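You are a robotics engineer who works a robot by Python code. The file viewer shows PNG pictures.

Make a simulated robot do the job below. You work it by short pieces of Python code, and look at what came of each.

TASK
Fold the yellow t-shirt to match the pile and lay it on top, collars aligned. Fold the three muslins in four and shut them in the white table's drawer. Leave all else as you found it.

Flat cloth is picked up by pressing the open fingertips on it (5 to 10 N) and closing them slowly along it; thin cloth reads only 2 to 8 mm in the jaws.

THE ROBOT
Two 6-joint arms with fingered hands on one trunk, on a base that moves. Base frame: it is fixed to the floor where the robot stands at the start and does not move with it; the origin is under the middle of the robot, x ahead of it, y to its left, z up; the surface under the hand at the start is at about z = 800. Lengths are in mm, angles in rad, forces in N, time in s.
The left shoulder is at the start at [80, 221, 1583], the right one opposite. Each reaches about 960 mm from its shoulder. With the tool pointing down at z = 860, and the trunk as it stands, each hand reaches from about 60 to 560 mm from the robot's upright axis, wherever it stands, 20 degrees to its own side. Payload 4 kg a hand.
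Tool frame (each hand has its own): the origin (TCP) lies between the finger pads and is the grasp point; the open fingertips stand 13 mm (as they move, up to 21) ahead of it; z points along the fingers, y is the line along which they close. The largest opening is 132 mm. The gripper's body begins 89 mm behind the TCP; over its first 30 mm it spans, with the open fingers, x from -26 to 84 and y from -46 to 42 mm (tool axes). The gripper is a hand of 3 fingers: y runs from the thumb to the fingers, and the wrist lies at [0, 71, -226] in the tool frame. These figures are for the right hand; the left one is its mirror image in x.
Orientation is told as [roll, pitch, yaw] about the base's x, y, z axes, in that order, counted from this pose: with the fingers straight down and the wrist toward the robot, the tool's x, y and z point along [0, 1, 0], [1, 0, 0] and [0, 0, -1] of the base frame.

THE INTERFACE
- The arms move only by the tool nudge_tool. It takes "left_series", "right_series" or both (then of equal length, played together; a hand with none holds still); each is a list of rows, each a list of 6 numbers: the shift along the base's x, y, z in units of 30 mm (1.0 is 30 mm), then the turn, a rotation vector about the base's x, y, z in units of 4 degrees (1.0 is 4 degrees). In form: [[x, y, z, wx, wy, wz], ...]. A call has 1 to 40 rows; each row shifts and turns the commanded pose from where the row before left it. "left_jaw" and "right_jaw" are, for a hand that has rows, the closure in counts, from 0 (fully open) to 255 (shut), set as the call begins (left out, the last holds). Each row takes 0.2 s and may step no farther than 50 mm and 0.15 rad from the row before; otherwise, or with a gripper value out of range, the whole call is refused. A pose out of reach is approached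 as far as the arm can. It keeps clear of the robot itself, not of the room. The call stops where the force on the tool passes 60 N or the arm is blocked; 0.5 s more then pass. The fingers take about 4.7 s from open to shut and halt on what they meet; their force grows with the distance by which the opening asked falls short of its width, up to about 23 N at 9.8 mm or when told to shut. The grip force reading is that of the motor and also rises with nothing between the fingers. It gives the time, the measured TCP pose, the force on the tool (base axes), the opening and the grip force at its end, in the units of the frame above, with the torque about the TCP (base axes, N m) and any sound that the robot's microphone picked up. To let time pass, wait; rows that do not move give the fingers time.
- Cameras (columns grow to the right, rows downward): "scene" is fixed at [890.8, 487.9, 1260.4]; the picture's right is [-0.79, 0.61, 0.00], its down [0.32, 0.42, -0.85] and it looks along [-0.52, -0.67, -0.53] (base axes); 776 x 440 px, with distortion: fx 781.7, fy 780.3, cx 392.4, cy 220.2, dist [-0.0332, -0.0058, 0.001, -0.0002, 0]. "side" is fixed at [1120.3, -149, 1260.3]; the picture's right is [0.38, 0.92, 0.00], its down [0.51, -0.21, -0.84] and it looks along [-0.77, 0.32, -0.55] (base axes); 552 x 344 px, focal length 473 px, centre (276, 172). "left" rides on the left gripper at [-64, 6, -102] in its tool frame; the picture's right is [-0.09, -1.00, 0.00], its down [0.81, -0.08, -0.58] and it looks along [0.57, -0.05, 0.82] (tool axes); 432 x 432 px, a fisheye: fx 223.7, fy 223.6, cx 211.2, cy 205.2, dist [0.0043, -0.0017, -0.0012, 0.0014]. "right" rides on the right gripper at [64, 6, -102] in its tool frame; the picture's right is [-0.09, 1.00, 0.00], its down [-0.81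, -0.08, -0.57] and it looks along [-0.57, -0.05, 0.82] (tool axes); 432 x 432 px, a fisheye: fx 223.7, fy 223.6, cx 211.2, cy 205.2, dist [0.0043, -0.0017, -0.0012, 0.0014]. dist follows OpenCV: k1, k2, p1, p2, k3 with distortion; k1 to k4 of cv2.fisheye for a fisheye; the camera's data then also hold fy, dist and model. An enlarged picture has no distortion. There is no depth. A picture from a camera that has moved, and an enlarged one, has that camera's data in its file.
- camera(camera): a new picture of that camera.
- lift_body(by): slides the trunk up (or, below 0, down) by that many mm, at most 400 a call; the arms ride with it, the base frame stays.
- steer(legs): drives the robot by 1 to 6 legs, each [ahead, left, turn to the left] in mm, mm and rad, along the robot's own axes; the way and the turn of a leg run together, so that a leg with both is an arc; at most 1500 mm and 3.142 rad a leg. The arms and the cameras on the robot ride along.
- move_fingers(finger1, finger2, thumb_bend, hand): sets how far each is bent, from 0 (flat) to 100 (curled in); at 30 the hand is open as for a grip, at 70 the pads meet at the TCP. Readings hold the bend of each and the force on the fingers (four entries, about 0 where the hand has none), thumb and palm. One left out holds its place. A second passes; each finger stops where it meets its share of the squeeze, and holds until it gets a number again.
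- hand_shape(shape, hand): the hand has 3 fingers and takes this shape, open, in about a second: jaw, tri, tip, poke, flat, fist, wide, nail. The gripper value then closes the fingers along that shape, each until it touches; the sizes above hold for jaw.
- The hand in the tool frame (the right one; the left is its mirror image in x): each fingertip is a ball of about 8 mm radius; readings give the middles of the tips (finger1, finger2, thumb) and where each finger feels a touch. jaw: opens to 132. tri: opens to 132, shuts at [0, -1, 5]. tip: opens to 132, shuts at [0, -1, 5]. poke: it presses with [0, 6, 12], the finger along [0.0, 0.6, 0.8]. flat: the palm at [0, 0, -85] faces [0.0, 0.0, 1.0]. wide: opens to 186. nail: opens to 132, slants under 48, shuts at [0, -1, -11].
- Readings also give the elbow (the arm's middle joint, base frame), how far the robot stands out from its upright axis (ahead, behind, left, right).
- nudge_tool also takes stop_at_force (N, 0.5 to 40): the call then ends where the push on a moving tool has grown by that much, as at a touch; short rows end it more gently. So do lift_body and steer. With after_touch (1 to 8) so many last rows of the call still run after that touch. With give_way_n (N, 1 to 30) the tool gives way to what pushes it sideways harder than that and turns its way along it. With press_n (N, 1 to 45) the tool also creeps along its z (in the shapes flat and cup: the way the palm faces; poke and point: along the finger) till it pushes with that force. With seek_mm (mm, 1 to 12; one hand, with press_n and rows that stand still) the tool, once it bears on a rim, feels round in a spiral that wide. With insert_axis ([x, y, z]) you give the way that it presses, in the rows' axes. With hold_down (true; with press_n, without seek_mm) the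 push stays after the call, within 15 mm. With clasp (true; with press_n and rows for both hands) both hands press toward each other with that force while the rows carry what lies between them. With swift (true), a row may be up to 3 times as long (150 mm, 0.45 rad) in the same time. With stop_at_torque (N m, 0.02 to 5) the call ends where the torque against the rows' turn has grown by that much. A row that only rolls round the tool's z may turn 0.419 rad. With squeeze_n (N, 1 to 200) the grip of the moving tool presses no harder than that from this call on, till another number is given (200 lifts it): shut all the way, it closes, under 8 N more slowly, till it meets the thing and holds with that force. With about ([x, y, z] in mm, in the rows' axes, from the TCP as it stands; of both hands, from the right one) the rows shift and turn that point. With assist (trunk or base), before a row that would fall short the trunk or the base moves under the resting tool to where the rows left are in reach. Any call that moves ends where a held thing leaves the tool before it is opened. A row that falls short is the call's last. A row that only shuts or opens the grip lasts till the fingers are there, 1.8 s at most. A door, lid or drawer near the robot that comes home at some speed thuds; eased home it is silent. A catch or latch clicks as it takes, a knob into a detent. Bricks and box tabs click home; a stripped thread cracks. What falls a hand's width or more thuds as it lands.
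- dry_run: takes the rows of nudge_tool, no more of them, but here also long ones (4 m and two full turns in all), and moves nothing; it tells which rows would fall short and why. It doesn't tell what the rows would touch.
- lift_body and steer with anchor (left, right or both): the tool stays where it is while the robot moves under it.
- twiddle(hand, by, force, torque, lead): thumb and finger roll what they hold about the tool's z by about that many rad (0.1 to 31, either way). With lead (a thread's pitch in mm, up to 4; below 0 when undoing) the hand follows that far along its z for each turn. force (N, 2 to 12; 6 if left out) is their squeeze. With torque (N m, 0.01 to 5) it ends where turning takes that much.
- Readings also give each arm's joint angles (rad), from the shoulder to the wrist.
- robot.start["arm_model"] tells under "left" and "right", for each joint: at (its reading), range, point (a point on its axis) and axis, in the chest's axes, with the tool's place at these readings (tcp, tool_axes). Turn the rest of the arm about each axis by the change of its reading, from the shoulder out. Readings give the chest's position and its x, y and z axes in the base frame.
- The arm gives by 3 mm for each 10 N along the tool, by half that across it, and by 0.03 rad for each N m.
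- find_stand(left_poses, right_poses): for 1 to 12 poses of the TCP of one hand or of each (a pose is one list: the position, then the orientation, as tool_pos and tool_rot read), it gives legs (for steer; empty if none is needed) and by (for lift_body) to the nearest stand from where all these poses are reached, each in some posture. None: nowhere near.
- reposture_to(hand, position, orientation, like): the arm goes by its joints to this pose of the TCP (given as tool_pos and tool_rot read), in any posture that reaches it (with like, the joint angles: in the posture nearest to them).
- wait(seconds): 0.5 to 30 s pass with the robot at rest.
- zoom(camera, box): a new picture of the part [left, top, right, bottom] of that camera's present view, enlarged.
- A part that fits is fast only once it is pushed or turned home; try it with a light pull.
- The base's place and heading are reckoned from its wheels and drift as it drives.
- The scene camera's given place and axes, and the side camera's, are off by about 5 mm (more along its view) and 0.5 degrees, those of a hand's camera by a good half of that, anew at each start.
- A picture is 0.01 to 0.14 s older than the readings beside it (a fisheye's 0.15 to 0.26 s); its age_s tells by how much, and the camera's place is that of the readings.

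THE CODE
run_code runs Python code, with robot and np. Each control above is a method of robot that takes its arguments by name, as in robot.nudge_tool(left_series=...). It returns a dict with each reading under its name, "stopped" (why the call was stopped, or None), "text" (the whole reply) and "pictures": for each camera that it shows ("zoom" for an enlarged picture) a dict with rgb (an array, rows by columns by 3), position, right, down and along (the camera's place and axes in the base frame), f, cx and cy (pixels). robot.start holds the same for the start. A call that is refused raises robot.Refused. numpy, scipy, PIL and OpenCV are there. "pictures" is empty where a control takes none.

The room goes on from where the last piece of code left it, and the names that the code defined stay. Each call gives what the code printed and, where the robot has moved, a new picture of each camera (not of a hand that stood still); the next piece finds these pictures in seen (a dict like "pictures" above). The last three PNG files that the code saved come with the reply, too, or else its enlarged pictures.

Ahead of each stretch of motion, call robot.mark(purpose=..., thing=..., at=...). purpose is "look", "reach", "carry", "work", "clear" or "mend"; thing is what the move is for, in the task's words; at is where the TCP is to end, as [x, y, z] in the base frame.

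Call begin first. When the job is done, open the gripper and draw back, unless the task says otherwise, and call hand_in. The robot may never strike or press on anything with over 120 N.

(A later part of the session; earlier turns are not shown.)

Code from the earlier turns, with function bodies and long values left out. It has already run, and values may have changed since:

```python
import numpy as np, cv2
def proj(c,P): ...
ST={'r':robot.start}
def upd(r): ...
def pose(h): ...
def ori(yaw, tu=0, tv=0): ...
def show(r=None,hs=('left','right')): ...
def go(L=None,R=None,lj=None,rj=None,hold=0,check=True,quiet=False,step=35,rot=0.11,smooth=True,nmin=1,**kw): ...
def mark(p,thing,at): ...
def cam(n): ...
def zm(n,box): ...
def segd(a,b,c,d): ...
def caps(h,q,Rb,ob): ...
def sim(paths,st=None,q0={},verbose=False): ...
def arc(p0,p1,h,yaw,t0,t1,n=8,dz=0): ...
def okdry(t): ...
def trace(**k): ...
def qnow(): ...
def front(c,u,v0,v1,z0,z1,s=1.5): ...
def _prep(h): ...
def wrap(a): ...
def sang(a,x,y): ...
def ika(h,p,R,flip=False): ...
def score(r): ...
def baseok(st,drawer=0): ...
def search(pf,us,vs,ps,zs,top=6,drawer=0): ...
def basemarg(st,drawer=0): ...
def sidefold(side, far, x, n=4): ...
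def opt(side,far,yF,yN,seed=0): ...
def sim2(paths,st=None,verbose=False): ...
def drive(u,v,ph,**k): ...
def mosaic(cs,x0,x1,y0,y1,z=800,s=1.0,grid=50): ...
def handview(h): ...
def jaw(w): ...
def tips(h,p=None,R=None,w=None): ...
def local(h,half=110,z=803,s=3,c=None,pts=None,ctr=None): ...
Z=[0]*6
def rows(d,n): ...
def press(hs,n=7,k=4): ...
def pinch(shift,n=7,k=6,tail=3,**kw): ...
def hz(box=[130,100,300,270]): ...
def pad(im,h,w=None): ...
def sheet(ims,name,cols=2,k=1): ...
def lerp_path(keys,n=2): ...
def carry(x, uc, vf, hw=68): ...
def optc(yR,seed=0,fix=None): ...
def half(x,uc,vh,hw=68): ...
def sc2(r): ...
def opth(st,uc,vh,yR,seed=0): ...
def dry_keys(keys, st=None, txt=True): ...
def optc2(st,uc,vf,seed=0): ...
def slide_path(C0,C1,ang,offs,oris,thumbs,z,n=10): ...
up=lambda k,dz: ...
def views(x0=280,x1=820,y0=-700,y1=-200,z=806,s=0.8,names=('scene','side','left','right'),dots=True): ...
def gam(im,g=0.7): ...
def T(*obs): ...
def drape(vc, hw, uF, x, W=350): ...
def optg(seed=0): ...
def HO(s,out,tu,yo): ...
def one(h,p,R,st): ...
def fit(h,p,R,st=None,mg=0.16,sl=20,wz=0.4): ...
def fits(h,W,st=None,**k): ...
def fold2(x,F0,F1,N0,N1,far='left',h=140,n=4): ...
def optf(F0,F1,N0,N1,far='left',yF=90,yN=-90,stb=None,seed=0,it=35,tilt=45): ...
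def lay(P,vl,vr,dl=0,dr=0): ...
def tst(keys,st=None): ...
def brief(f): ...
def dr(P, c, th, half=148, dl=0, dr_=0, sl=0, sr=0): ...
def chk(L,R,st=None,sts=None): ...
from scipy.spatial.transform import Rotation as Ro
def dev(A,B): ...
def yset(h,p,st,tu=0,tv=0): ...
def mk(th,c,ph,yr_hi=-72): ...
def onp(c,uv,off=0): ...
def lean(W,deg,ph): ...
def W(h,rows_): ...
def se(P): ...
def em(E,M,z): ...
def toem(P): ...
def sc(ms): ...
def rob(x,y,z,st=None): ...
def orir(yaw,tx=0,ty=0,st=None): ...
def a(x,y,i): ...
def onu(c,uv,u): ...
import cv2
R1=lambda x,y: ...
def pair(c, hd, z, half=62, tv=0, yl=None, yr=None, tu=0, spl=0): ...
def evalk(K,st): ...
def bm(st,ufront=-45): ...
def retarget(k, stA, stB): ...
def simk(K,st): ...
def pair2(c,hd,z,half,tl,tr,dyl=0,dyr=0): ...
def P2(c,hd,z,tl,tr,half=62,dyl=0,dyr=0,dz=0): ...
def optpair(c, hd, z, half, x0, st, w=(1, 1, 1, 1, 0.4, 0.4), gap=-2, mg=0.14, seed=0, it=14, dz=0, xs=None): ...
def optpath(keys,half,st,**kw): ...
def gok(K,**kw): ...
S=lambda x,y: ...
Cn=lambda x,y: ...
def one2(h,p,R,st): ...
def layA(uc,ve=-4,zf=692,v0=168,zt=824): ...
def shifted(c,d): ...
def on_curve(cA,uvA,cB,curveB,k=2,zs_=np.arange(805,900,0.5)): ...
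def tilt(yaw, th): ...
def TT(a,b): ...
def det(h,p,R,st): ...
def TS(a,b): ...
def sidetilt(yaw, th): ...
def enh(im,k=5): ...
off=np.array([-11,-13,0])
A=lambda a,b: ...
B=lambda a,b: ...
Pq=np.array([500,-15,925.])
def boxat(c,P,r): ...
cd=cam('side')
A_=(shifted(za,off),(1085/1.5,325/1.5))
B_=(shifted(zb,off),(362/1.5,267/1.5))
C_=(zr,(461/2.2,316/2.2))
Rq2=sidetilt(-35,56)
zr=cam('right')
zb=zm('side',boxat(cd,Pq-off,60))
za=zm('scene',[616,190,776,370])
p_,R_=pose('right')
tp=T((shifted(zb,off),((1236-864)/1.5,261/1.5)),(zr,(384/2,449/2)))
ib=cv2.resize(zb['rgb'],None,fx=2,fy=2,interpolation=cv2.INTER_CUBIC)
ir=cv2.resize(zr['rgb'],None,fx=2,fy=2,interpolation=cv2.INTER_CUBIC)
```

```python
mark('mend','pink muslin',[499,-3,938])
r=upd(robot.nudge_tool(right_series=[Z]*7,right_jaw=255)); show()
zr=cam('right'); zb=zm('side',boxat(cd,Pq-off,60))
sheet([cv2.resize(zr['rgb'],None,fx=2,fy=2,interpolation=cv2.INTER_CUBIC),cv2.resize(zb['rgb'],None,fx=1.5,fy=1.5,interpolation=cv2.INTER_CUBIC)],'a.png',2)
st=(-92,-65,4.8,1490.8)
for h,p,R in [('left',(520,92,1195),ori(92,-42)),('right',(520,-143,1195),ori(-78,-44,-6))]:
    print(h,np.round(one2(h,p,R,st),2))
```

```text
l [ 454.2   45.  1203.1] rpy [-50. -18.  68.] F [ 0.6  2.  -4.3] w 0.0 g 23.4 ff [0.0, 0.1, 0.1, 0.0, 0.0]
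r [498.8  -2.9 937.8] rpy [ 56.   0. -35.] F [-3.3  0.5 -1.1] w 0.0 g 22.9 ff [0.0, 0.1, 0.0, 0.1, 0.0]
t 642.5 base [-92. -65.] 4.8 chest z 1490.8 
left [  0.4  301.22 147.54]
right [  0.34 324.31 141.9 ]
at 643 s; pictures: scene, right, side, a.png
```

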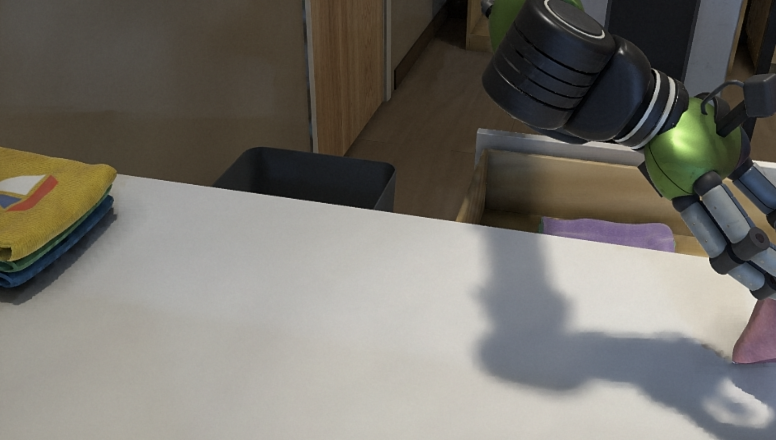

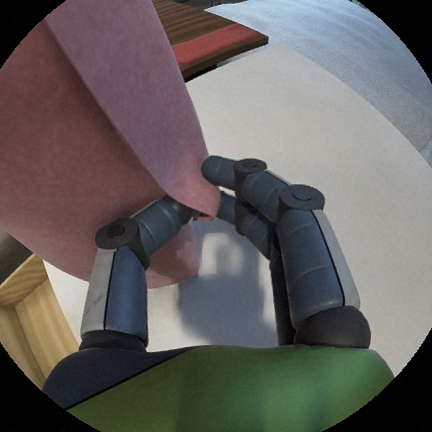

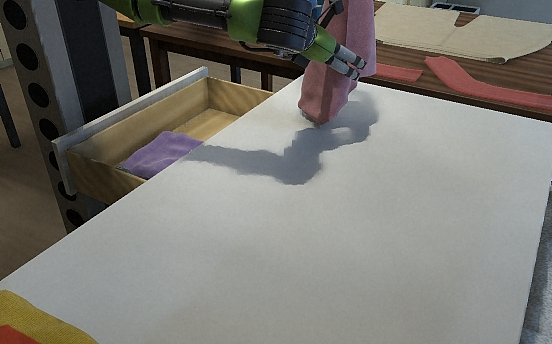

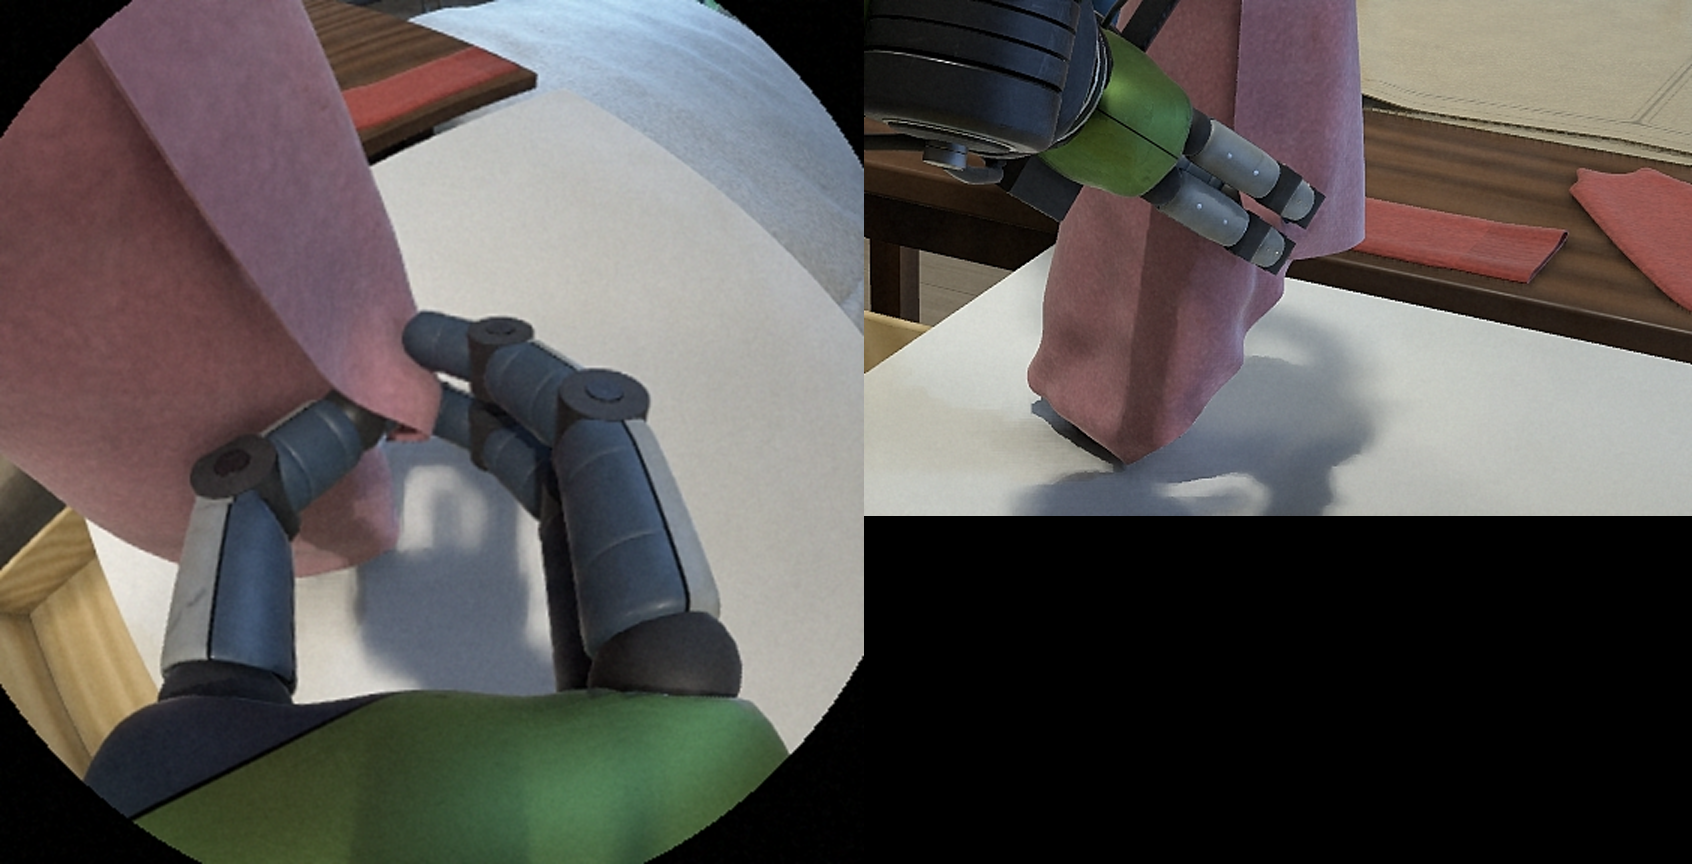

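```python
from scipy.spatial.transform import Slerp
def sl(Ra,Rb,t): return Slerp([0,1],Ro.from_matrix([Ra,Rb]))(t).as_matrix()
RL0=pose('left')[1]; RR0=pose('right')[1]; RL1=ori(92,-42); RR1=ori(-78,-44,-6)
K=[(((470,57,1203),sl(RL0,RL1,.25)),((512,-68,985),sl(RR0,RR1,.2))),
   (((490,72,1201),sl(RL0,RL1,.5)),((520,-125,1068),sl(RR0,RR1,.5))),
   (((510,85,1198),sl(RL0,RL1,.8)),((520,-150,1148),sl(RR0,RR1,.8))),
   (((520,90,1195),RL1),((520,-158,1195),RR1))]
print(evalk(K,st).round(2)); print(simk(K,st))
print([round(np.linalg.norm(np.array(k_[0][0])-k_[1][0])) for k_ in K])
```

```text
[[  0.24 349.14 133.64]
 [  0.42 149.67 133.39]
 [  0.29 330.93 139.25]
 [  0.39 227.9  129.84]
 [  0.36 311.64 144.84]
 [  0.37 295.23 134.54]
 [  0.4  301.22 147.4 ]
 [  0.32 325.72 142.39]]
{'slack': 150, 'marg': 0.24, 'gap': 151, 'body': 72, 'vmin': -339, 'zlow': 1005}
[255, 240, 240, 248]
at 643 s; pictures: none, as the robot has not moved
```

```python
mark('mend','pink muslin',[520,-158,1195])
r=gok(K,step=30,hold=3)
sheet([cv2.resize(cam('left')['rgb'],None,fx=2,fy=2,interpolation=cv2.INTER_CUBIC),cv2.resize(cam('right')['rgb'],None,fx=2,fy=2,interpolation=cv2.INTER_CUBIC)],'a.png',2)
```

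```text
{'slack': 100, 'marg': 0.2, 'gap': 139, 'body': 68, 'vmin': -339, 'zlow': 954}
l [ 520.    89.9 1194.7] rpy [-42.   1.  92.] F [ 0.4  1.4 -3.1] w 0.0 g 23.3 ff [0.1, 0.0, 0.0, 0.1, 0.1]
r [ 520.  -158.3 1195.2] rpy [ 45.  -3. -79.] F [-2.3  0.6  0. ] w 0.0 g 23.1 ff [0.0, 0.1, 0.0, 0.0, 0.0]
t 646.1 base [-92. -65.] 4.8 chest z 1490.8
at 646 s; pictures: scene, right, left, side, a.png
```

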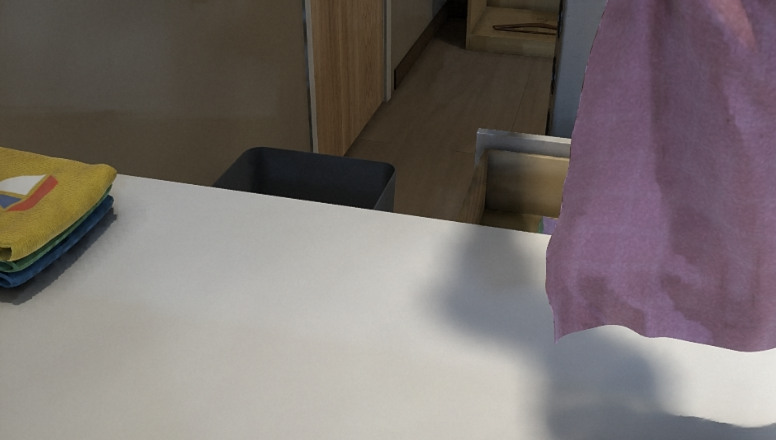

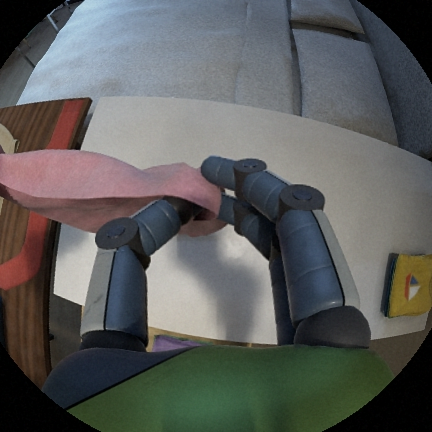

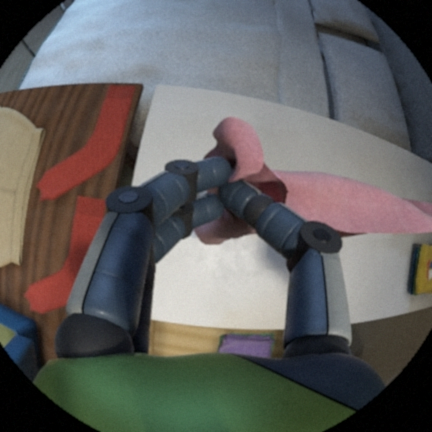

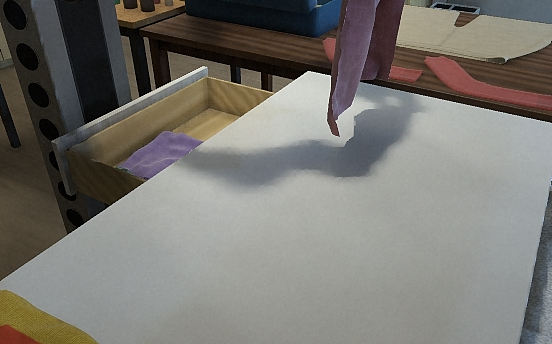

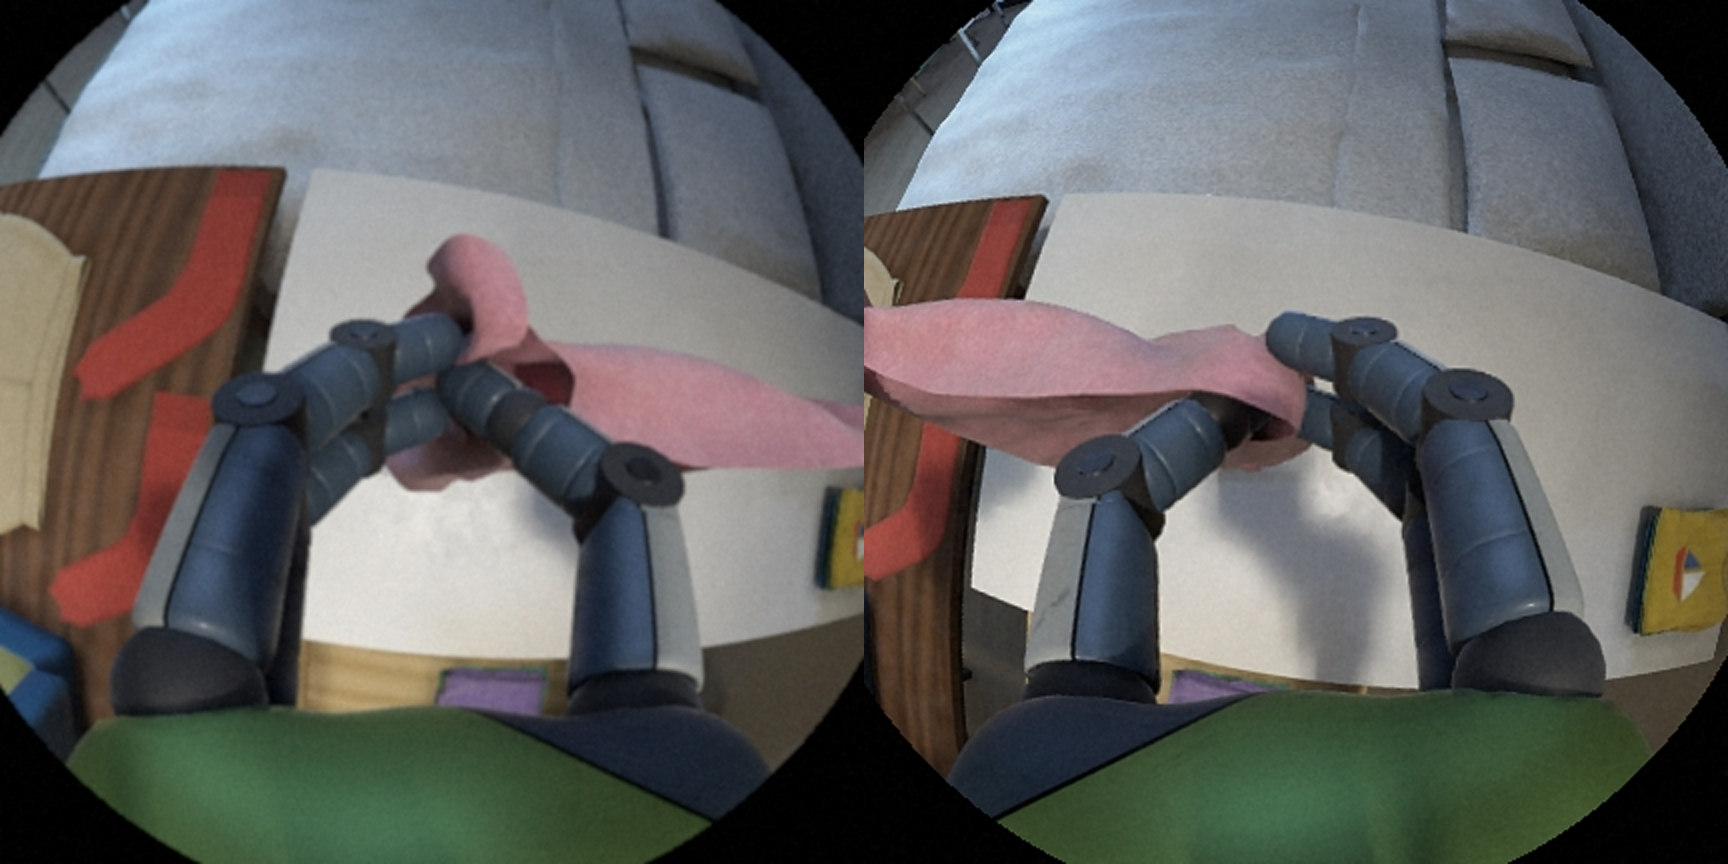

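```python
zb=zm('side',[270,0,480,150]); za=zm('scene',[480,0,776,380])
zl=zm('left',[150,90,400,300]); zr=zm('right',[0,100,280,300])
sheet([cv2.resize(zb['rgb'],None,fx=1.5,fy=1.5,interpolation=cv2.INTER_CUBIC),za['rgb'],cv2.resize(zl['rgb'],None,fx=1.8,fy=1.8,interpolation=cv2.INTER_CUBIC),cv2.resize(zr['rgb'],None,fx=1.8,fy=1.8,interpolation=cv2.INTER_CUBIC)],'a.png',2)
```

```text
at 649 s; pictures: a.png
```

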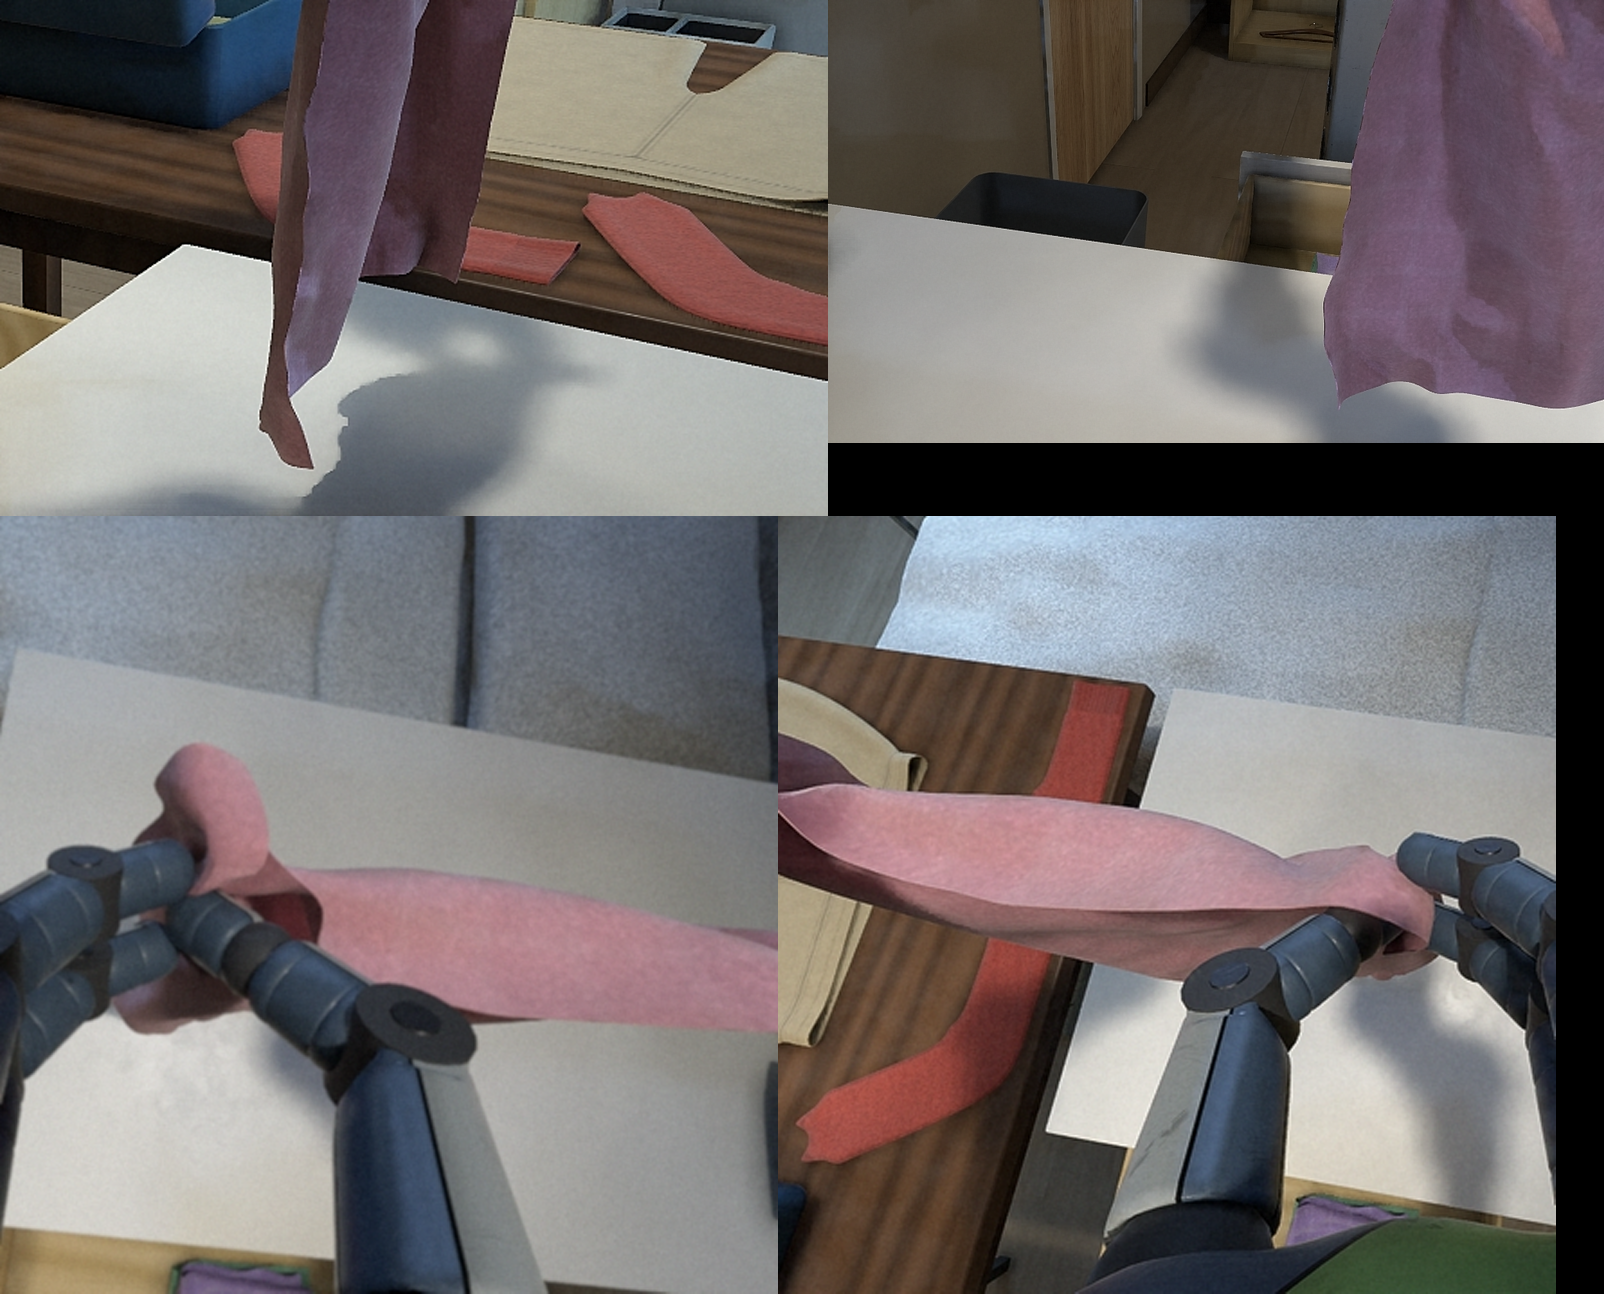

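```python
keys=[(630,1185,-45),(715,1150,-48),(700,1108,-48),(640,1085,-46),(560,1035,-42),(455,945,-38),(365,878,-34),(332,862,-33)]
for yl in (90,105,120,135):
    print(yl,[tuple(np.round(one2('left',(u,90,z),ori(yl,tu),st)[:2],2)) for u,z,tu in keys][::1])
for yr in (-74,-60,-45):
    print(yr,[tuple(np.round(one2('right',(u,-190,z),ori(yr,tu,-5),st)[:2],2)) for u,z,tu in keys][::1])
print(np.round(ori(92,-42),2)); print(np.round(ori(120,-42),2))
```

```text
90 [(np.float64(0.56), np.float64(197.69)), (np.float64(0.78), np.float64(111.34)), (np.float64(0.83), np.float64(110.83)), (np.float64(0.77), np.float64(153.56)), (np.float64(0.75), np.float64(193.93)), (np.float64(0.77), np.float64(213.92)), (np.float64(0.76), np.float64(215.65)), (np.float64(0.75), np.float64(218.8))]
105 [(np.float64(0.74), np.float64(206.21)), (np.float64(0.91), np.float64(118.47)), (np.float64(0.85), np.float64(116.7)), (np.float64(0.9), np.float64(158.89)), (np.float64(0.83), np.float64(198.27)), (np.float64(0.76), np.float64(215.26)), (np.float64(0.75), np.float64(214.77)), (np.float64(0.72), np.float64(217.05))]
120 [(np.float64(0.77), np.float64(213.59)), (np.float64(0.72), np.float64(124.62)), (np.float64(0.67), np.float64(121.65)), (np.float64(0.71), np.float64(163.28)), (np.float64(0.73), np.float64(201.68)), (np.float64(0.63), np.float64(215.83)), (np.float64(0.54), np.float64(213.27)), (np.float64(0.51), np.float64(214.75))]
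135 [(np.float64(0.75), np.float64(219.27)), (np.float64(0.54), np.float64(129.31)), (np.float64(0.47), np.float64(125.3)), (np.float64(0.52), np.float64(166.41)), (np.float64(0.53), np.float64(203.9)), (np.float64(0.41), np.float64(215.58)), (np.float64(0.31), np.float64(211.26)), (np.float64(0.28), np.float64(212.05))]
-74 [(np.float64(0.36), np.float64(219.85)), (np.float64(0.57), np.float64(134.36)), (np.float64(0.62), np.float64(133.88)), (np.float64(0.57), np.float64(175.95)), (np.float64(0.55), np.float64(214.64)), (np.float64(0.65), np.float64(231.45)), (np.float64(0.71), np.float64(229.49)), (np.float64(0.7), np.float64(231.37))]
-60 [(np.float64(0.21), np.float64(212.27)), (np.float64(0.43), np.float64(128.05)), (np.float64(0.49), np.float64(128.72)), (np.float64(0.43), np.float64(171.29)), (np.float64(0.41), np.float64(210.93)), (np.float64(0.51), np.float64(230.52)), (np.float64(0.62), np.float64(230.63)), (np.float64(0.65), np.float64(233.29))]
-45 [(np.float64(0.07), np.float64(204.95)), (np.float64(0.31), np.float64(121.98)), (np.float64(0.37), np.float64(123.7)), (np.float64(0.3), np.float64(166.7)), (np.float64(0.28), np.float64(207.18)), (np.float64(0.39), np.float64(229.34)), (np.float64(0.5), np.float64(231.38)), (np.float64(0.54), np.float64(234.79))]
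[[-0.74 -0.03  0.67]
 [-0.03  1.    0.  ]
 [-0.67 -0.02 -0.74]]
[[-0.64 -0.37  0.67]
 [-0.5   0.87  0.  ]
 [-0.58 -0.33 -0.74]]
at 649 s; pictures: none, as the robot has not moved
```

```python
T((shifted(za,off),(1340-828,405)),(shifted(zb,off),(313/1.5,467/1.5)))
K=[]
for i,(u,z,tu) in enumerate(keys):
    hv=[134,140,141,141,141,141,141,141][i]; yl=[108,120,120,120,120,118,115,112][i]; yr=[-74,-66,-62,-60,-60,-60,-60,-62][i]
    K.append((((u,-46+hv,z),ori(yl,tu)),((u,-46-hv,z),ori(yr,tu,-3))))
print(evalk(K,st).min(0).round(2),simk(K,st))
```

```text
[ 543. -154.  879.] [0.1, 0.1]
[  0.36 121.72  39.95] {'slack': 122, 'marg': 0.36, 'gap': 177, 'body': 45, 'vmin': -341, 'zlow': 910}
at 649 s; pictures: none, as the robot has not moved
```

```python
mark('mend','pink muslin',[332,-46,862])
r=gok(K,step=30,hold=1)
v_=views(250,800,-330,230,803,1.4)
sheet(v_,'a.png',2)
```

```text
{'slack': 121, 'marg': 0.32, 'gap': 163, 'body': 45, 'vmin': -341, 'zlow': 910}
l [331.5  94.6 862.9] rpy [-31.  12. 109.] F [ 0.9 -2.4 -2.2] w 0.0 g 23.2 ff [0.0, 0.0, 0.0, 0.0, 0.1]
r [ 331.7 -185.9  862.6] rpy [ 31. -13. -65.] F [-1.1  4.7 -0.3] w 0.0 g 22.4 ff [0.1, 0.0, 0.0, 0.0, 0.1]
t 654.2 base [-92. -65.] 4.8 chest z 1490.8
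at 654 s; pictures: scene, right, left, side, a.png
```

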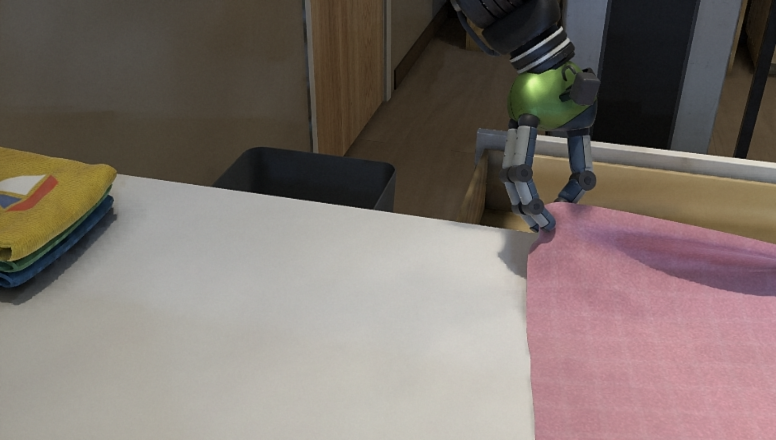

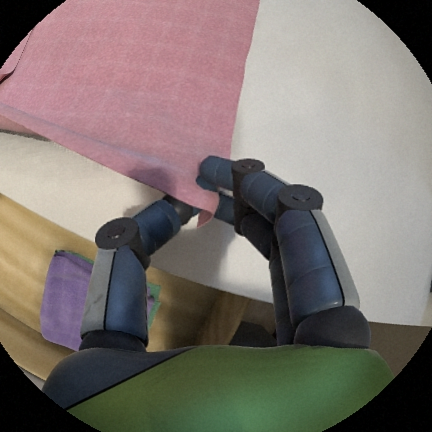

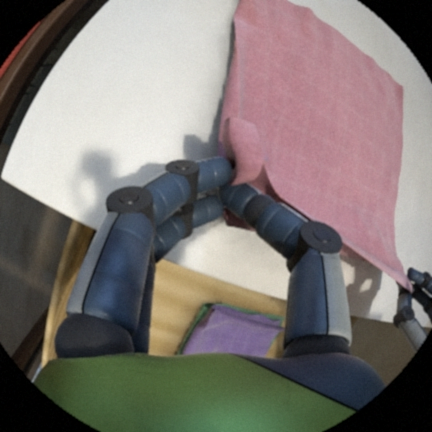

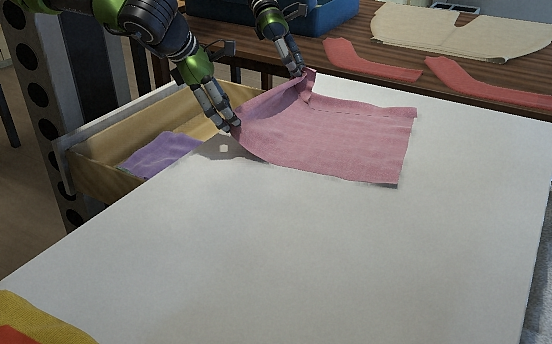

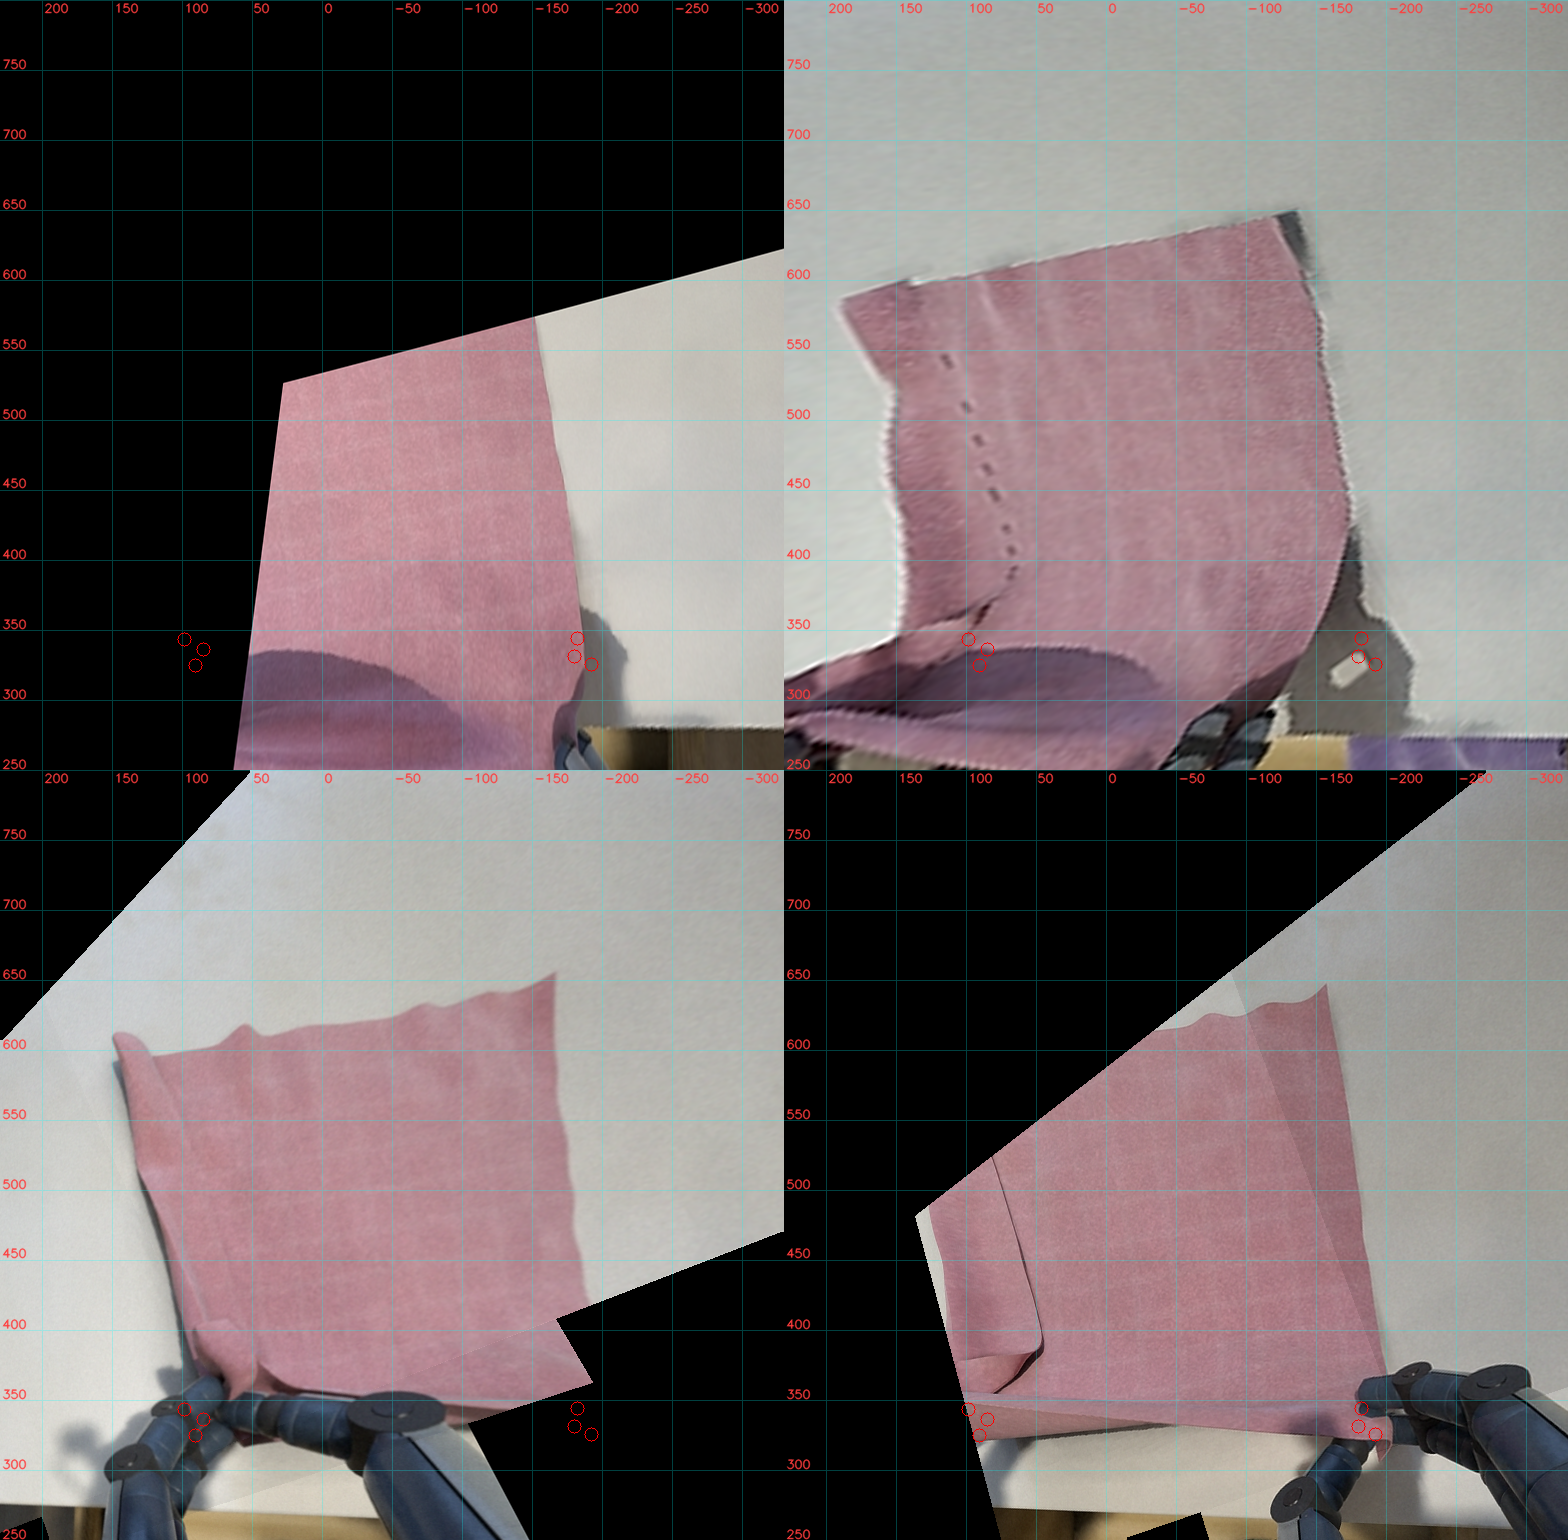

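```python
zb=zm('side',[270,50,430,150]); zl=zm('left',[170,0,330,220]); zr=zm('right',[0,0,130,160])
def up(c,k_): return cv2.resize(c['rgb'] if isinstance(c,dict) else c,None,fx=k_,fy=k_,interpolation=cv2.INTER_CUBIC)
sheet([up(zb,2),up(zl,2),up(zr,2)],'a.png',2)
```

```text
at 654 s; pictures: a.png
```

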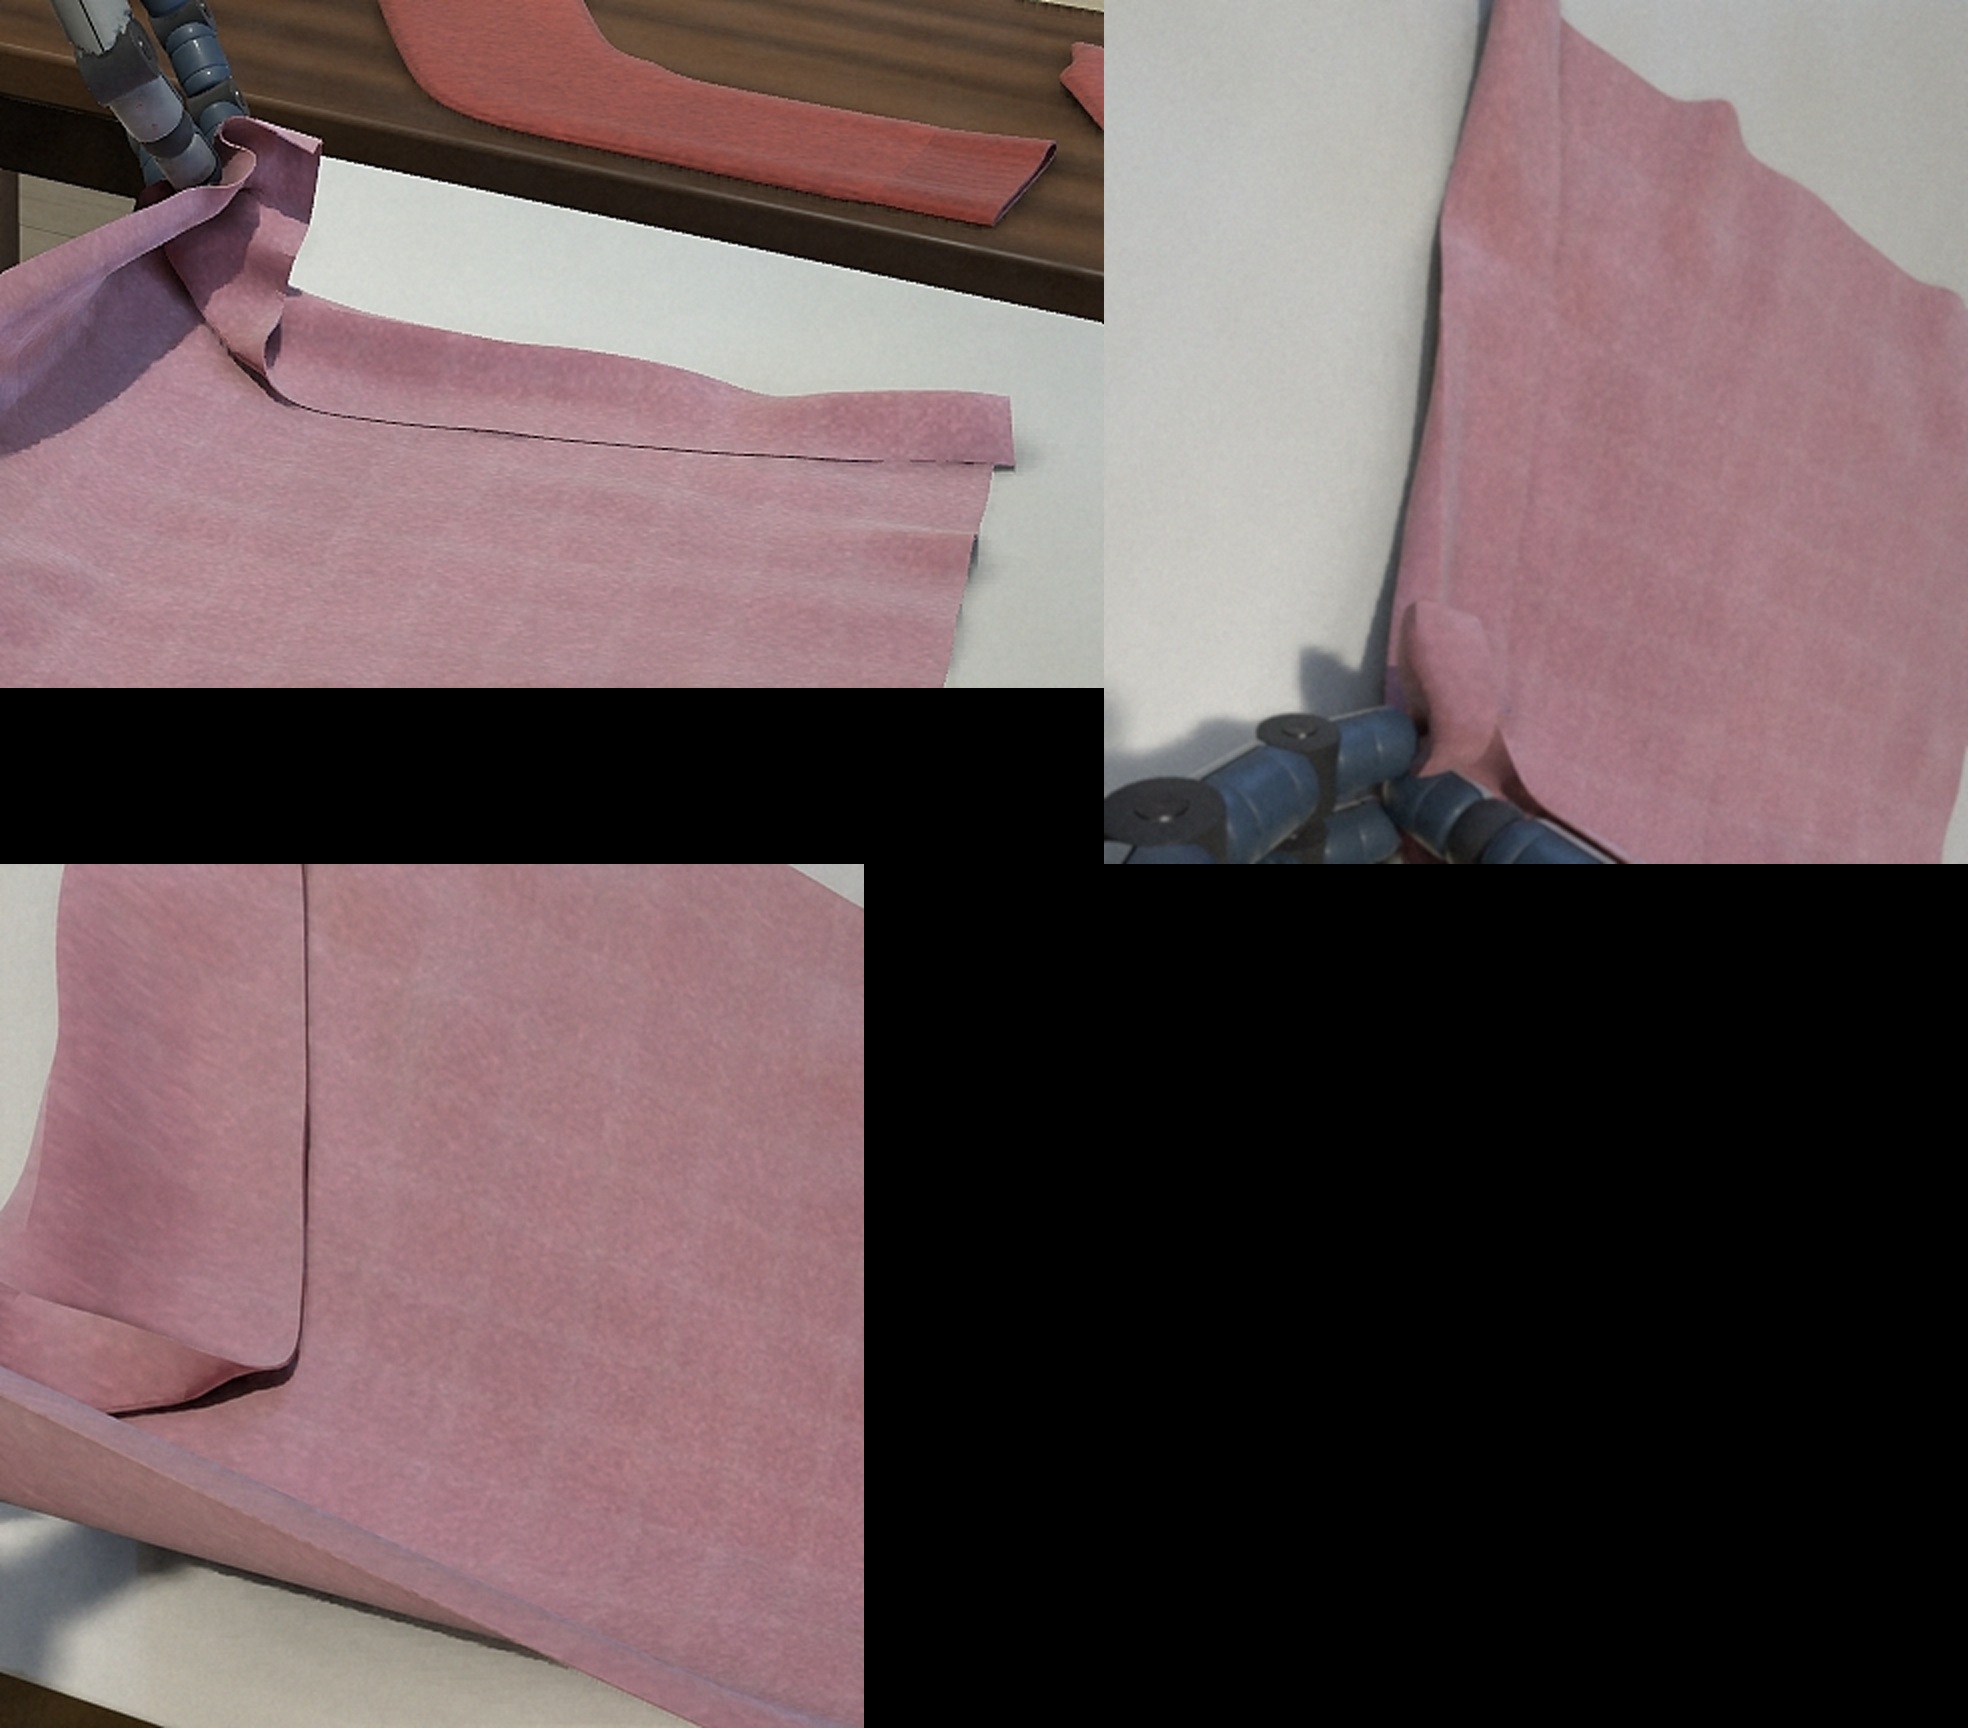

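```python
mark('mend','pink muslin',[322,94,832])
r=go(L=[((324,96,832),ori(108,-30))],step=25,hold=1,quiet=True)
r=upd(robot.nudge_tool(left_series=[Z]*4,left_jaw=jaw(26)))
r=go(L=[((308,99,856),ori(104,-28)),((305,95,895),ori(95,-20))],step=25,hold=2)
zb=zm('side',[250,50,410,150]); zl=zm('left',[130,90,330,290]); zr=zm('right',[0,20,130,180])
sheet([up(zb,2),up(zl,2),up(zr,2),local('left',110,808,4,ctr=(370,80,0))],'a.png',2)
```

```text
l [304.   97.3 895.2] rpy [-20.   2.  95.] F [ 0.8  1.  -1.6] w 25.2 g 0.1 ff [0.0, 0.0, 0.0, 0.0, 0.0]
r [ 331.2 -186.5  863. ] rpy [ 31. -12. -65.] F [-1.   0.8  0. ] w 0.0 g 23.1 ff [0.0, 0.0, 0.0, 0.0, 0.0]
t 659.7 base [-92. -65.] 4.8 chest z 1490.8
at 660 s; pictures: scene, left, side, a.png
```

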